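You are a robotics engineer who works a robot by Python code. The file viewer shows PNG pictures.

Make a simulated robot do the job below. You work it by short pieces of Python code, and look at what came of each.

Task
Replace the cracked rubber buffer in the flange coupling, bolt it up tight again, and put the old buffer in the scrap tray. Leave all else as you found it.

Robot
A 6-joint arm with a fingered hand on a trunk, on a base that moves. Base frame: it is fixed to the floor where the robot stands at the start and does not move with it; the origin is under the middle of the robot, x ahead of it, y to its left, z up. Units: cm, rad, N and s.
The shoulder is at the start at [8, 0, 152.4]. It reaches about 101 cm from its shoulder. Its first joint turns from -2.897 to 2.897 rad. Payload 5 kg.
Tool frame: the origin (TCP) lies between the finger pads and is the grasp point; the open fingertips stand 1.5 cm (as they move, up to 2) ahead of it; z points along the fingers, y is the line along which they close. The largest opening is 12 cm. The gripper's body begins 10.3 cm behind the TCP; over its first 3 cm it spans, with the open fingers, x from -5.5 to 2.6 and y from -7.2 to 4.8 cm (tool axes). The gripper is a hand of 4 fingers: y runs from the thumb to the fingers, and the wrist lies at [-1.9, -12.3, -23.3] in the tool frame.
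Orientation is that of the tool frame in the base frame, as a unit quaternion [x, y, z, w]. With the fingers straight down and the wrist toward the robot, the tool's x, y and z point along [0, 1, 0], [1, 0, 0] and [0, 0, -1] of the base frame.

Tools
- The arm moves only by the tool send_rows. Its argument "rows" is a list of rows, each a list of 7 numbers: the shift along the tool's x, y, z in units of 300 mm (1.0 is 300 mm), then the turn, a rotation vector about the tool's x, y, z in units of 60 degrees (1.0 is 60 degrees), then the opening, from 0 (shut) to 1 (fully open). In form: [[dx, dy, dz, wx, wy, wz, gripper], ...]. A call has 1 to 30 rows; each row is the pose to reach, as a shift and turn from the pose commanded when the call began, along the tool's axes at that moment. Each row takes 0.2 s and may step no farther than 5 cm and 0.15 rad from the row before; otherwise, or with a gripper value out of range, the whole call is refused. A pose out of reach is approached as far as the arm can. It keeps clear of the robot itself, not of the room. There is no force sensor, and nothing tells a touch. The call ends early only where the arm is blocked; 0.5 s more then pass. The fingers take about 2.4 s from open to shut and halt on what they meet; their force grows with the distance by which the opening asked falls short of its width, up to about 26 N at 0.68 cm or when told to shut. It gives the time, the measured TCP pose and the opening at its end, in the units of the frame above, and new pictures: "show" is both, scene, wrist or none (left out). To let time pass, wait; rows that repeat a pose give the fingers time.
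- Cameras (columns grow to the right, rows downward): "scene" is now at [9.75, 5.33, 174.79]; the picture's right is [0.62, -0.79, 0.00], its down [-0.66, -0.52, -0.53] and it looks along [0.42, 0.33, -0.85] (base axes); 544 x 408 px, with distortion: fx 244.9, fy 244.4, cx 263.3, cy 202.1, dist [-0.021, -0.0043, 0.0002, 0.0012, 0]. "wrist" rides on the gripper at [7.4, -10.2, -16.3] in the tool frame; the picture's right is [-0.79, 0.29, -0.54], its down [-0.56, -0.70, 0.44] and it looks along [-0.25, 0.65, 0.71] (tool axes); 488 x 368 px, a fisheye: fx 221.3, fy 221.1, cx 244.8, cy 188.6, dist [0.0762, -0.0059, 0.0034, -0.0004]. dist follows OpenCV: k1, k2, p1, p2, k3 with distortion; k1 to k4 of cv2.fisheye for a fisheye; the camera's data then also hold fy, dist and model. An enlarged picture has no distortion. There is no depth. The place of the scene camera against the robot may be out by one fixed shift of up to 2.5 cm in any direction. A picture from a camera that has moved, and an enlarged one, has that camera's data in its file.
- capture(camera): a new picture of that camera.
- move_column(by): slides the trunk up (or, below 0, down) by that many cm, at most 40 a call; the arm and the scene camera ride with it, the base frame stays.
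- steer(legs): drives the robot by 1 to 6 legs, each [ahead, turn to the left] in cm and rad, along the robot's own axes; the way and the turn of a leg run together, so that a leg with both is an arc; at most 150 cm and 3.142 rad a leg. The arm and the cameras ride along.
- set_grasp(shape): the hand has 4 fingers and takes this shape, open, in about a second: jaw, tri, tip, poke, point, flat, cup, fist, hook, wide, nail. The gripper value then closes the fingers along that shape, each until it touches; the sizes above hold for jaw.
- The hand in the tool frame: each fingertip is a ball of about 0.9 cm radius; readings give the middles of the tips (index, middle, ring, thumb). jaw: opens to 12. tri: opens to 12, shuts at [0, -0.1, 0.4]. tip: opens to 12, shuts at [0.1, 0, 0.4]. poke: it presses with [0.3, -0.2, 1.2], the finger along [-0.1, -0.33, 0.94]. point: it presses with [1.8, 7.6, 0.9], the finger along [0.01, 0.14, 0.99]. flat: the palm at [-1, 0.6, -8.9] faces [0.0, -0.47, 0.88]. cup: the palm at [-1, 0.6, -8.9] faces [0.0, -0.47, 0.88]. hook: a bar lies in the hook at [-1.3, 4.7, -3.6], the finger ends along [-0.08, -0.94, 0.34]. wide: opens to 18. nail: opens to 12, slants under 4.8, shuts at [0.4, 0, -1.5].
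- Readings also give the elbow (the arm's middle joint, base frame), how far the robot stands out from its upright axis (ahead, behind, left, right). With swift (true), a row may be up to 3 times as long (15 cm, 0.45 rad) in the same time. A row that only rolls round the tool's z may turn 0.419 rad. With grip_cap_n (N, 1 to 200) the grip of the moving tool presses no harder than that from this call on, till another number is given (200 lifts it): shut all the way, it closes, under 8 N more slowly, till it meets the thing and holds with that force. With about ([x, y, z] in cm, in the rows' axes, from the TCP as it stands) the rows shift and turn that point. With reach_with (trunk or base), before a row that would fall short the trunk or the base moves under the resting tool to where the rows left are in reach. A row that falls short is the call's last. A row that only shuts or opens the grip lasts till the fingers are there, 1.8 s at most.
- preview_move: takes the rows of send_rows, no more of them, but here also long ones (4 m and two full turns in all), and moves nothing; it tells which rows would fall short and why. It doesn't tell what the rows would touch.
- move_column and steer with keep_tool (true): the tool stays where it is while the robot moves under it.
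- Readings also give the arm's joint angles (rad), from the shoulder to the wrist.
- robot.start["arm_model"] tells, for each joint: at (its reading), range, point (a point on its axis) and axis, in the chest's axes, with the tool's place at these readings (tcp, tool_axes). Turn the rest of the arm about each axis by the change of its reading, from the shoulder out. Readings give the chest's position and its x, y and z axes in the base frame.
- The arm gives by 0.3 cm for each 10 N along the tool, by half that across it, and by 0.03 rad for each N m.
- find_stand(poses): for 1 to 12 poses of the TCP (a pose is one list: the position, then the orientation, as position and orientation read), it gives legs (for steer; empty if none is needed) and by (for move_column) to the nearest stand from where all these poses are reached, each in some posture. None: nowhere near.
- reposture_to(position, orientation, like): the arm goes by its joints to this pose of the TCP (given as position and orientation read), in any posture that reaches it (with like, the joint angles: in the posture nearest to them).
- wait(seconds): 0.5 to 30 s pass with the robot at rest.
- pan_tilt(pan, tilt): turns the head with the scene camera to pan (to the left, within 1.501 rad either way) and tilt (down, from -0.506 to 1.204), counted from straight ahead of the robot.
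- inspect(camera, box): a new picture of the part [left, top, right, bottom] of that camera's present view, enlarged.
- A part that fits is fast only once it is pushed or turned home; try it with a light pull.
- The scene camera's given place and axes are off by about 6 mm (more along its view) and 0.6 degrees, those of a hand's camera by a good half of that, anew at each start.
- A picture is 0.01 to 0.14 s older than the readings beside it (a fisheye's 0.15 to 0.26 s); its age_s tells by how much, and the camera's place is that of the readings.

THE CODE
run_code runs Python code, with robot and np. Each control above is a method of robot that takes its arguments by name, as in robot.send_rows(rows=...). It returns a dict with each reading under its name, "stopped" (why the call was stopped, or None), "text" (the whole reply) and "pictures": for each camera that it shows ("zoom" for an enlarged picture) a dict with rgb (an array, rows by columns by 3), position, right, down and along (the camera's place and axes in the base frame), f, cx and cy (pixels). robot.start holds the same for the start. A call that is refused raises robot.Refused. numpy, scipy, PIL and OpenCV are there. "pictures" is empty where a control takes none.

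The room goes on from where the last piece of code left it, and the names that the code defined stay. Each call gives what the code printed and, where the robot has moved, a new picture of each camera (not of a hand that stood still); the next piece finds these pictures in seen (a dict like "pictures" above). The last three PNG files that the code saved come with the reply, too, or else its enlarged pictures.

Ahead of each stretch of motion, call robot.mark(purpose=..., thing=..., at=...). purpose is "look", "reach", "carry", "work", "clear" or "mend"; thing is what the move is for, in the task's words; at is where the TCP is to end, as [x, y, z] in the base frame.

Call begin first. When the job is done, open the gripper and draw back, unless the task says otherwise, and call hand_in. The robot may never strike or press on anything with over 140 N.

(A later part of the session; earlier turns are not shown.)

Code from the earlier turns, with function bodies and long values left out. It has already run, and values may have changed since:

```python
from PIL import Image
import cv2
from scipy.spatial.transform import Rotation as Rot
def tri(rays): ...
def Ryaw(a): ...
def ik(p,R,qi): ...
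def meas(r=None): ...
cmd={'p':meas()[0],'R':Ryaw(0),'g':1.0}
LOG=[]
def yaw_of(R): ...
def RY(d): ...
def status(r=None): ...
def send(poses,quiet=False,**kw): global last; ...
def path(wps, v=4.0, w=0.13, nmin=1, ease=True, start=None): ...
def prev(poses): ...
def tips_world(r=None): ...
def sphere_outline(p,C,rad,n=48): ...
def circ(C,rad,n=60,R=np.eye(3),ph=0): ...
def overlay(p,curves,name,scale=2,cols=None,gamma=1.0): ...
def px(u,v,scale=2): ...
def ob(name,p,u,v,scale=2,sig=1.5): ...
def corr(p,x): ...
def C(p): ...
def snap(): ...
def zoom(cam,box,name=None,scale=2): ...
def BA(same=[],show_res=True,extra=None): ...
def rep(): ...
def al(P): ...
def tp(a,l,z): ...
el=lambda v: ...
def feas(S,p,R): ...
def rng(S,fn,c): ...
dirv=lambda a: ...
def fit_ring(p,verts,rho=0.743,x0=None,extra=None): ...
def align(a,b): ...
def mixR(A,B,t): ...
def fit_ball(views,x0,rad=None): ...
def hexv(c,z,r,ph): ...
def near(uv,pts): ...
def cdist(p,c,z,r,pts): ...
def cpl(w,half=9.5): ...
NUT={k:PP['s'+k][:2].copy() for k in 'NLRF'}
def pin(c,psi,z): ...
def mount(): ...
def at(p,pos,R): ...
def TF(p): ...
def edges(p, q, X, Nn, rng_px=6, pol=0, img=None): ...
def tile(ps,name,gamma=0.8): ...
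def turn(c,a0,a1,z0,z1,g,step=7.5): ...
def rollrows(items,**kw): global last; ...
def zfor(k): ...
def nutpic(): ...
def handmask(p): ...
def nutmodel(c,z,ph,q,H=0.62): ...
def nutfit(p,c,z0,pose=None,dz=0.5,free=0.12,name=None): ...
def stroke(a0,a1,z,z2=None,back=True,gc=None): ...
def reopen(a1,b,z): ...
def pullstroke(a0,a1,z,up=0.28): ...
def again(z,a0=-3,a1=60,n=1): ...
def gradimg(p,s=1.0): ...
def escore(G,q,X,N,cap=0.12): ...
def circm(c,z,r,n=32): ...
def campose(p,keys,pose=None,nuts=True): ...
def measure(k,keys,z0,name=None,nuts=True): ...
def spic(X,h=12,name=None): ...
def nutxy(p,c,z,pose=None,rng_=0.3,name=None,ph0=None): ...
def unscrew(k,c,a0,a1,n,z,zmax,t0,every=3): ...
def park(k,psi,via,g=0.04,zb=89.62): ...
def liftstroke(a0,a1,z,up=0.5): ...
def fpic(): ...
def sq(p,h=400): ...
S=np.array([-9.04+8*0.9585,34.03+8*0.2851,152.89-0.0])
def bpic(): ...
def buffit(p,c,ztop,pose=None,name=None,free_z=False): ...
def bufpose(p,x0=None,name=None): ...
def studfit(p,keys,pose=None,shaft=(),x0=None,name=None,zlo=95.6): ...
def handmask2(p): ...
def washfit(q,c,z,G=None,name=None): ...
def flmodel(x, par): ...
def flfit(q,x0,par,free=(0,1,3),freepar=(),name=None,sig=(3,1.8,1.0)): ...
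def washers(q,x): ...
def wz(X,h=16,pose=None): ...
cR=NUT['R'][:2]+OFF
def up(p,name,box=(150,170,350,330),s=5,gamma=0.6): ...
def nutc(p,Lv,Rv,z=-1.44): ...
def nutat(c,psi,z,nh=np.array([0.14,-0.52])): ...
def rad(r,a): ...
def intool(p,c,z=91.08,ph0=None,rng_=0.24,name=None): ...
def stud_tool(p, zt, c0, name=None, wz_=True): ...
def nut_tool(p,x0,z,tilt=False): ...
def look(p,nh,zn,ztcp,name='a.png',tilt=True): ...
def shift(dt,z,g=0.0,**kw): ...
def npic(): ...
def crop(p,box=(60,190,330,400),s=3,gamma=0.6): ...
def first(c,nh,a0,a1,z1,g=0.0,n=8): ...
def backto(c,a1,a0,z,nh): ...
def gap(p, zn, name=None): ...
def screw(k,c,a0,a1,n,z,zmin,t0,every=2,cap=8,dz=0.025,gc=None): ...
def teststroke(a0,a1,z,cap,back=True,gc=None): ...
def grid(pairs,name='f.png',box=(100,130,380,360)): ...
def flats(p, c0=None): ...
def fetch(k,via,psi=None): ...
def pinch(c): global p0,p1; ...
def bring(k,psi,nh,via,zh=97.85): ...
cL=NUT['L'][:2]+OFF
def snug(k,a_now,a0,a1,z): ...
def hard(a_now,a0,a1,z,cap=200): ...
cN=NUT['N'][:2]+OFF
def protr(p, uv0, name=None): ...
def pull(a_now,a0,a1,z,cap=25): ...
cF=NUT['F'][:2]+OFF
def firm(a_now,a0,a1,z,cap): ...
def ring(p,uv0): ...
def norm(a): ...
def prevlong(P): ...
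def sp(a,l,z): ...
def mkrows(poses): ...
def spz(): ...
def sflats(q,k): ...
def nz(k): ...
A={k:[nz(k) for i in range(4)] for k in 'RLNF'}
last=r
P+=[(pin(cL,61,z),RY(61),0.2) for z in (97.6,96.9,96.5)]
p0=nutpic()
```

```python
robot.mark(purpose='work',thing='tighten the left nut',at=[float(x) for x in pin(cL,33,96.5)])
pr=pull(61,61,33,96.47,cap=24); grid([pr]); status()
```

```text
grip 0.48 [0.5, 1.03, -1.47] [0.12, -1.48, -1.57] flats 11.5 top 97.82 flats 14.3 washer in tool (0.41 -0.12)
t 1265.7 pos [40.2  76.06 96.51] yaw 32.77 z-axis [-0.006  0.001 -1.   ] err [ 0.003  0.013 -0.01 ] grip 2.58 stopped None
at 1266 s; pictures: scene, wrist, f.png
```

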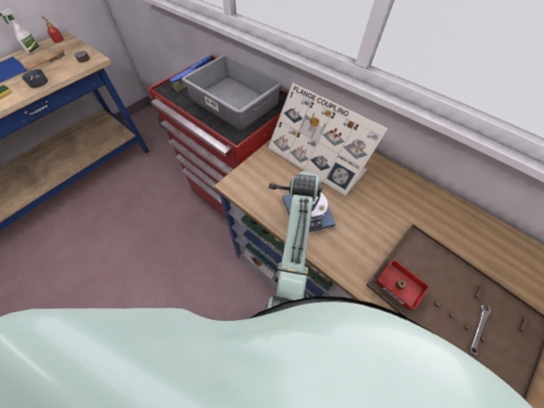

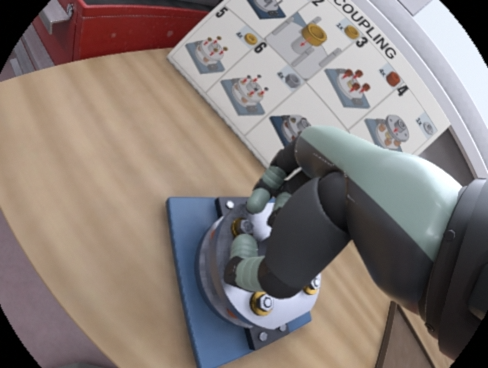

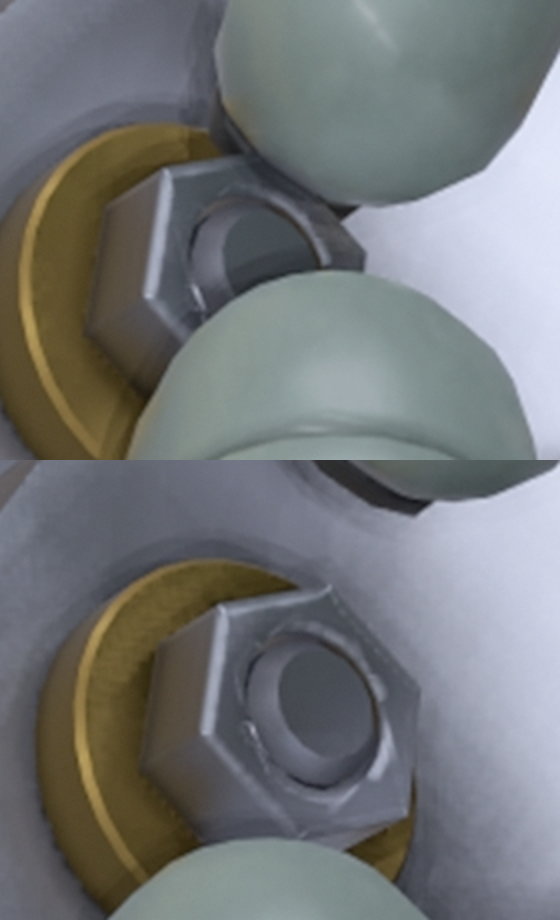

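```python
for l in LOG[-60:]:
    if l.get('grip_width',9)<1.6:
        R_=Rot.from_quat(l['orientation']).as_matrix()
        print(l['time_s'],np.round(l['position'],2),round(yaw_of(R_),1),l['grip_width'],l['fingertips'][0],l['fingertips'][3])
p1=nutpic();print(flats(p1),gap(p1,97.85))
Image.fromarray(np.hstack([p0['rgb'],p1['rgb']])).save('f.png')
```

```text
1068.5 [38.   70.51 96.62] 114.4 0.62 [0.64, 1.18, -1.42] [0.28, -1.5, -1.74]
1073.5 [38.04 70.69 96.74] 114.5 0.73 [0.48, 1.04, -1.49] [0.09, -1.6, -1.65]
1078.5 [37.91 70.48 96.54] 117.0 0.63 [0.65, 1.2, -1.38] [0.06, -1.52, -1.76]
1082.9 [38.08 70.48 96.64] 109.8 0.66 [0.61, 1.18, -1.41] [0.07, -1.55, -1.76]
1089.9 [43.72 46.05 89.57] 64.5 0.64 [0.64, 0.97, -1.43] [0.35, -1.52, -1.69]
1094.1 [46.29 74.4  97.66] 124.7 0.52 [0.64, 0.97, -1.43] [0.3, -1.58, -1.66]
1094.8 [46.17 74.45 97.57] 124.7 0.53 [0.64, 0.97, -1.43] [0.28, -1.65, -1.75]
1095.4 [46.15 74.42 97.55] 124.7 0.56 [0.51, 1.02, -1.37] [0.28, -1.65, -1.75]
1095.9 [46.17 74.37 97.34] 124.7 0.5 [0.51, 1.02, -1.37] [0.29, -1.62, -1.59]
1097.7 [46.59 74.2  97.28] 77.5 0.58 [0.51, 1.02, -1.37] [0.5, -1.6, -1.7]
1195.6 [46.79 74.13 96.67] 76.9 0.59 [0.63, 1.11, -1.39] [0.38, -1.52, -1.71]
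1201.1 [46.41 74.2  96.77] 77.3 0.4 [0.9, 1.01, -1.34] [0.07, -1.45, -1.69]
1206.4 [46.52 74.35 96.59] 109.6 0.59 [0.58, 1.14, -1.37] [0.09, -1.61, -1.74]
1216.8 [46.83 31.39 93.4 ] -89.8 0.62 [0.56, 0.97, -1.39] [0.36, -1.69, -1.68]
1218.1 [46.97 31.47 95.73] -89.7 0.38 [0.44, 0.91, -1.42] [0.31, -1.8, -1.68]
1221.6 [56.86  7.95 93.33] -80.7 0.15 [0.49, 0.93, -1.32] [0.24, -1.59, -1.65]
1223.3 [57.4   7.86 90.24] -80.6 0.43 [0.51, 0.95, -1.37] [0.35, -1.57, -1.8]
1248.8 [43.91 67.41 96.66] -4.0 0.64 [0.85, 1.18, -1.38] [0.06, -1.48, -1.65]
1257.7 [44.18 67.61 96.69] 30.8 0.45 [0.57, 1.04, -1.41] [0.06, -1.69, -1.64]
1264.2 [40.48 76.13 96.74] 32.8 0.48 [0.5, 1.03, -1.47] [0.12, -1.48, -1.57]
12.0 top 97.82 flats 13.7 washer in tool (0.41 -0.12)
at 1266 s; pictures: f.png
```

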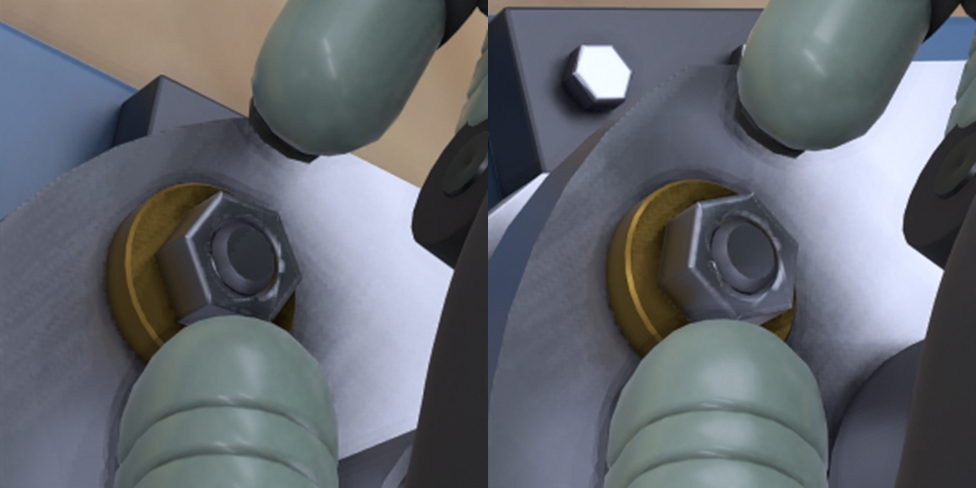

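```python
a=zoom('wrist',[242,283,282,323]);b=zoom('wrist',[292,265,332,305])
Image.fromarray(np.hstack([a['rgb'],b['rgb']])).save('f.png')
```

```text
at 1266 s; pictures: f.png
```

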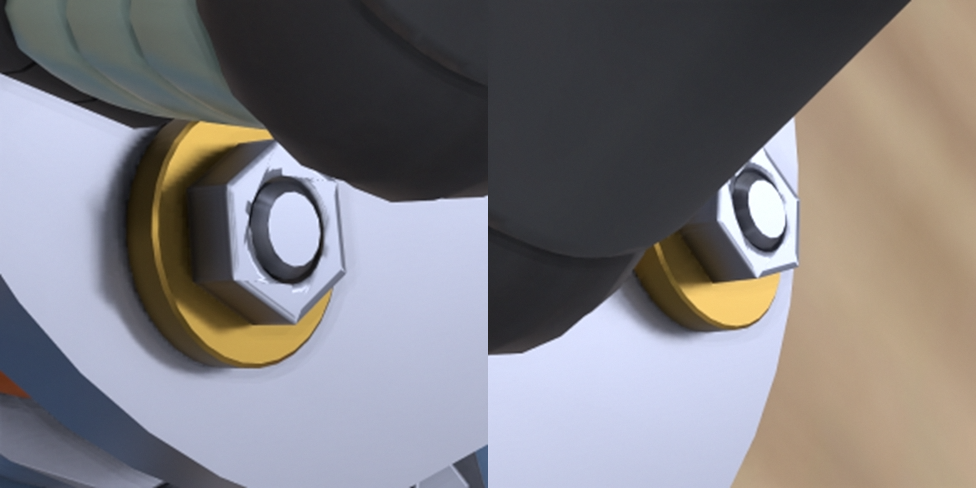

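```python
def bp(p,uv,z):
    d=np.array(p['along'])+np.array(p['right'])*(uv[0]-p['cx'])/p['f']+np.array(p['down'])*(uv[1]-p['cy'])/p['f']
    o=np.array(p['position']);return o+d*(z-o[2])/d[2]
for p,V in((a,[(227,180),(232,277),(298,320),(345,272)]),(b,[(717-488,220),(755-488,277),(797-488,264),(798-488,200)])):
    X=np.array([bp(p,v,97.85) for v in V]);D=np.diff(X,axis=0)
    print(np.round(np.linalg.norm(D,axis=1),2),np.round((np.degrees(np.arctan2(D[:,1],D[:,0]))+90)%60,1))
```

```text
[0.76 0.78 0.69] [24.4 28.8 26.4]
[0.72 0.75 0.7 ] [4.  5.9 5.8]
at 1266 s; pictures: none, as the robot has not moved
```

```python
print(NUT, type(A))
q=nz('F');print(sflats(q,'F'))
c=spic([41.8,72,96],16)
Image.fromarray(np.hstack([cv2.resize(q['rgb'],(500,500)),cv2.resize(A['F']['rgb'],(500,500)),cv2.resize(c['rgb'],(500,500))])).save('f.png')
```

```text
{'N': array([37.501, 70.03 ]), 'L': array([39.812, 76.258]), 'R': array([43.727, 67.715]), 'F': array([46.052, 73.934])} <class 'dict'>
(30.9, array([ 0.36, -0.56]))
Traceback (most recent call last):
  File "code213", line 4, in <module>
    Image.fromarray(np.hstack([cv2.resize(q['rgb'],(500,500)),cv2.resize(A['F']['rgb'],(500,500)),cv2.resize(c['rgb'],(500,500))])).save('f.png')
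                                                                         ~~~~~~^^^^^^^
TypeError: list indices must be integers or slices, not str
at 1266 s; pictures: 1011_zoom.png, 1013_zoom.png
```

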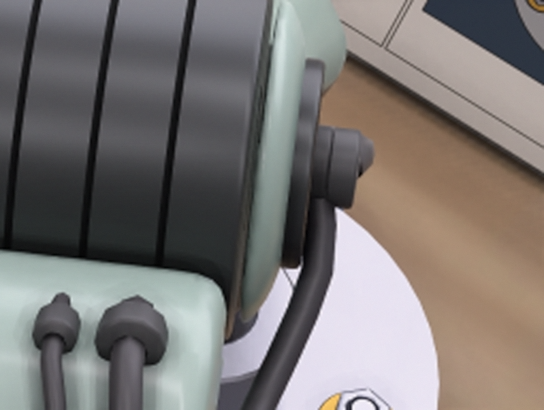

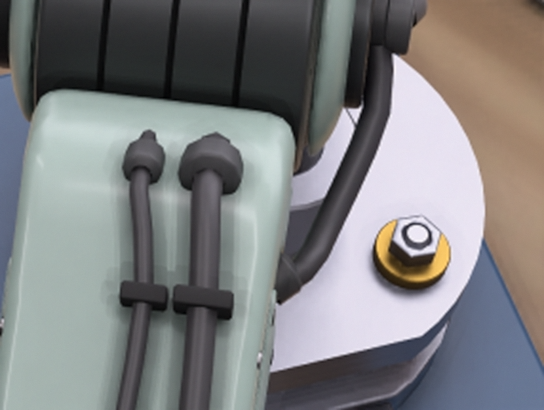

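```python
p_end=np.array([46.,54.,106.])
W=[(pin(cL,33,99.5),33,0.2),(pin(cL,33,102.5)+[0.2,-1.2,0],33,0.25),(np.array([42.,68.,104.8]),33,0.6),(p_end,33,1.0)]
P=path(W,v=3.0)
for p,R,g in P: print(np.round(p,2),round(yaw_of(R),1),round(g,2),round(feas(S,p,R),2))
print(robot.preview_move(rows=mkrows(P))['text'])
```

```text
[40.2  76.05 97.87] 33.0 0.2 0.7
[ 40.22  75.87 100.56] 33.0 0.21 0.62
[ 40.47  74.48 102.81] 33.0 0.27 0.56
[ 41.    72.08 103.9 ] 33.0 0.4 0.52
[ 41.62  69.53 104.54] 33.0 0.53 0.5
[ 42.27  66.94 104.95] 33.0 0.64 0.48
[ 42.96  64.35 105.3 ] 33.0 0.73 0.46
[ 43.67  61.76 105.59] 33.0 0.82 0.45
[ 44.42  59.17 105.81] 33.0 0.89 0.43
[ 45.19  56.58 105.95] 33.0 0.95 0.42
[ 45.76  54.77 106.  ] 33.0 0.99 0.41
[ 46.  54. 106.] 33.0 1.0 0.41
every row is in reach
fingertips at the last pose, as now bent (base frame): [[47.6, 55.6, 107.5], [46.2, 52.8, 111.6], [47.1, 50.8, 112.6], [43.9, 53.0, 107.6]]
at 1266 s; pictures: scene, wrist
```

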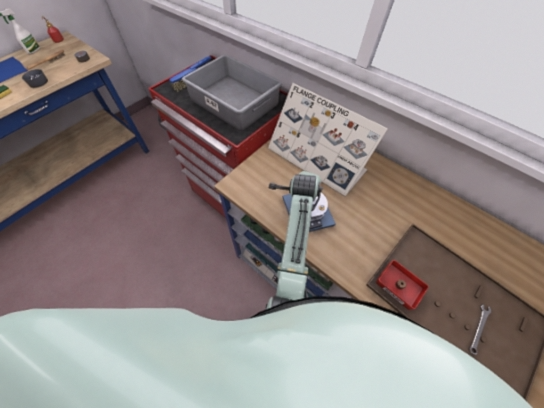

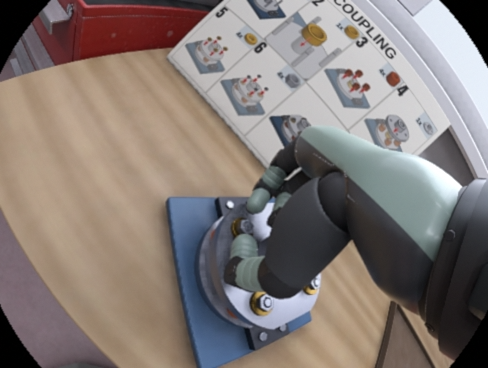

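```python
robot.mark(purpose='clear',thing='flange coupling',at=[float(x) for x in p_end])
send(P)
c=spic([41.8,72,95],22,'c.png')
Q={k:nz(k) for k in 'RLNF'}
for k in Q: print(k,sflats(Q[k],k))
Image.fromarray(np.vstack([np.hstack([cv2.resize(Q[k]['rgb'],(400,300)) for k in 'LF']),np.hstack([cv2.resize(Q[k]['rgb'],(400,300)) for k in 'NR'])])).save('f.png')
```

```text
t 1268.6 pos [ 45.82  54.18 105.91] yaw 32.87 z-axis [-0.004  0.    -1.   ] err [-0.18  0.18 -0.09] grip 8.85 stopped None
R (15.7, array([-0.23,  0.2 ]))
L (23.0, array([-0.25,  0.21]))
N (26.9, array([-0.25,  0.21]))
F (22.9, array([-0.26,  0.18]))
at 1269 s; pictures: scene, wrist, c.png, f.png
```

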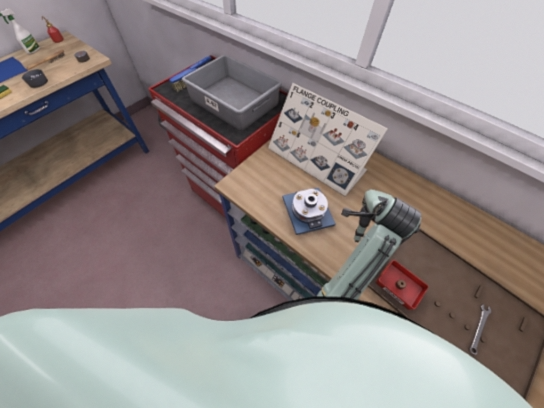

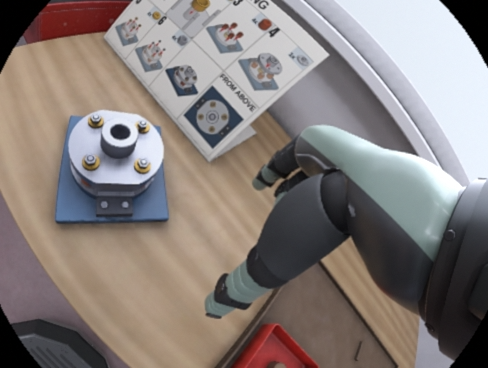

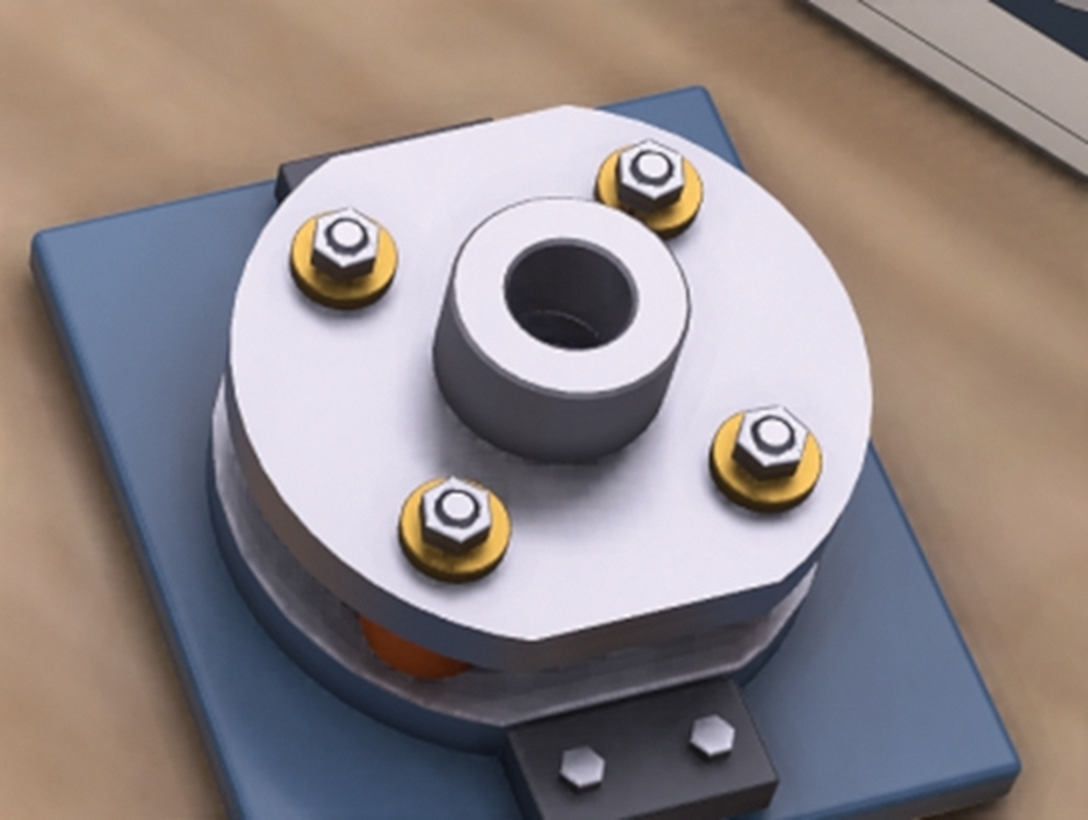

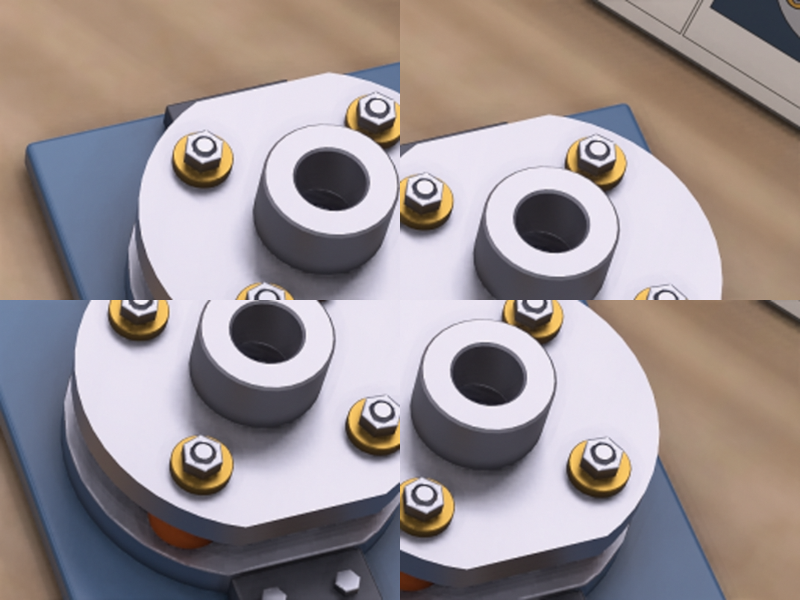

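```python
for V in ([(350,209),(378,230),(375,259),(342,270),(313,250),(319,219),(350,209)],[(779,405),(808,428),(801,461),(767,467),(738,445),(745,413),(779,405)]):
    X=np.array([bp(c,np.array(v)/2,97.85) for v in V]);D=np.diff(X,axis=0)
    print(np.round(np.linalg.norm(D,axis=1),2),np.round((np.degrees(np.arctan2(D[:,1],D[:,0]))+90)%60,1))
w=zoom('wrist',[60,100,175,205],'w.png')
t=zoom('scene',[365,245,544,380],'t.png')
s=zoom('scene',[262,80,395,200],'s.png')
```

```text
[0.74 0.72 0.75 0.74 0.79 0.7 ] [10.4 15.2 15.9 13.3 11.5 15.5]
[0.74 0.8  0.71 0.72 0.78 0.73] [8.1 7.3 6.1 9.8 7.4 9.7]
at 1269 s; pictures: w.png, t.png, s.png
```

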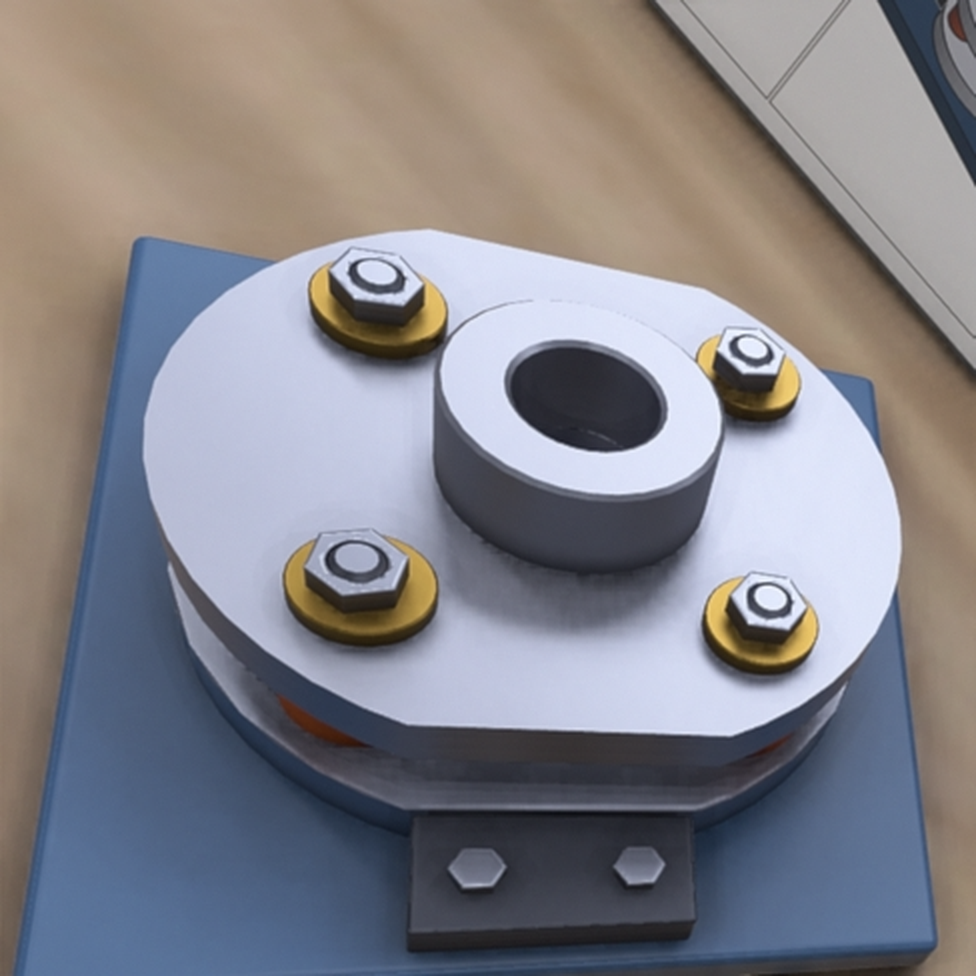

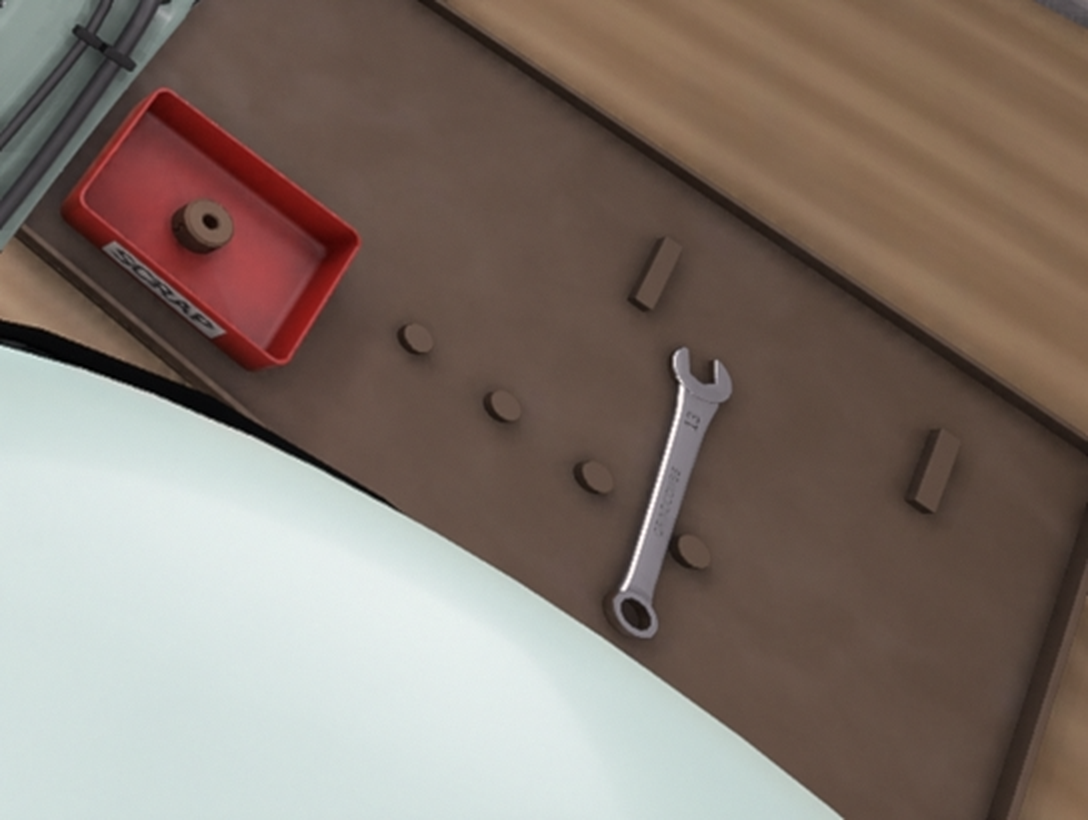

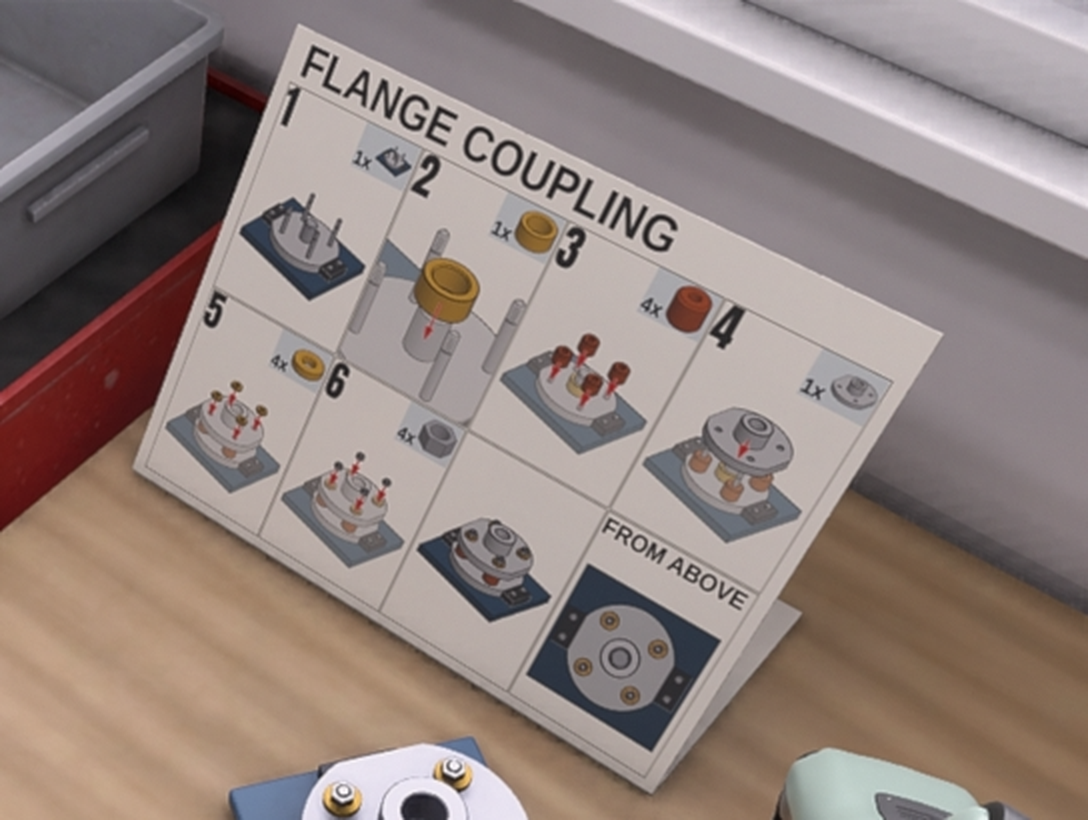

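```python
r=robot.capture(camera='wrist');print(r['text'])
```

```text
taken
at 1269 s; pictures: none, as the robot has not moved
```

Request:
hand_in()

```text
Handed in.
```

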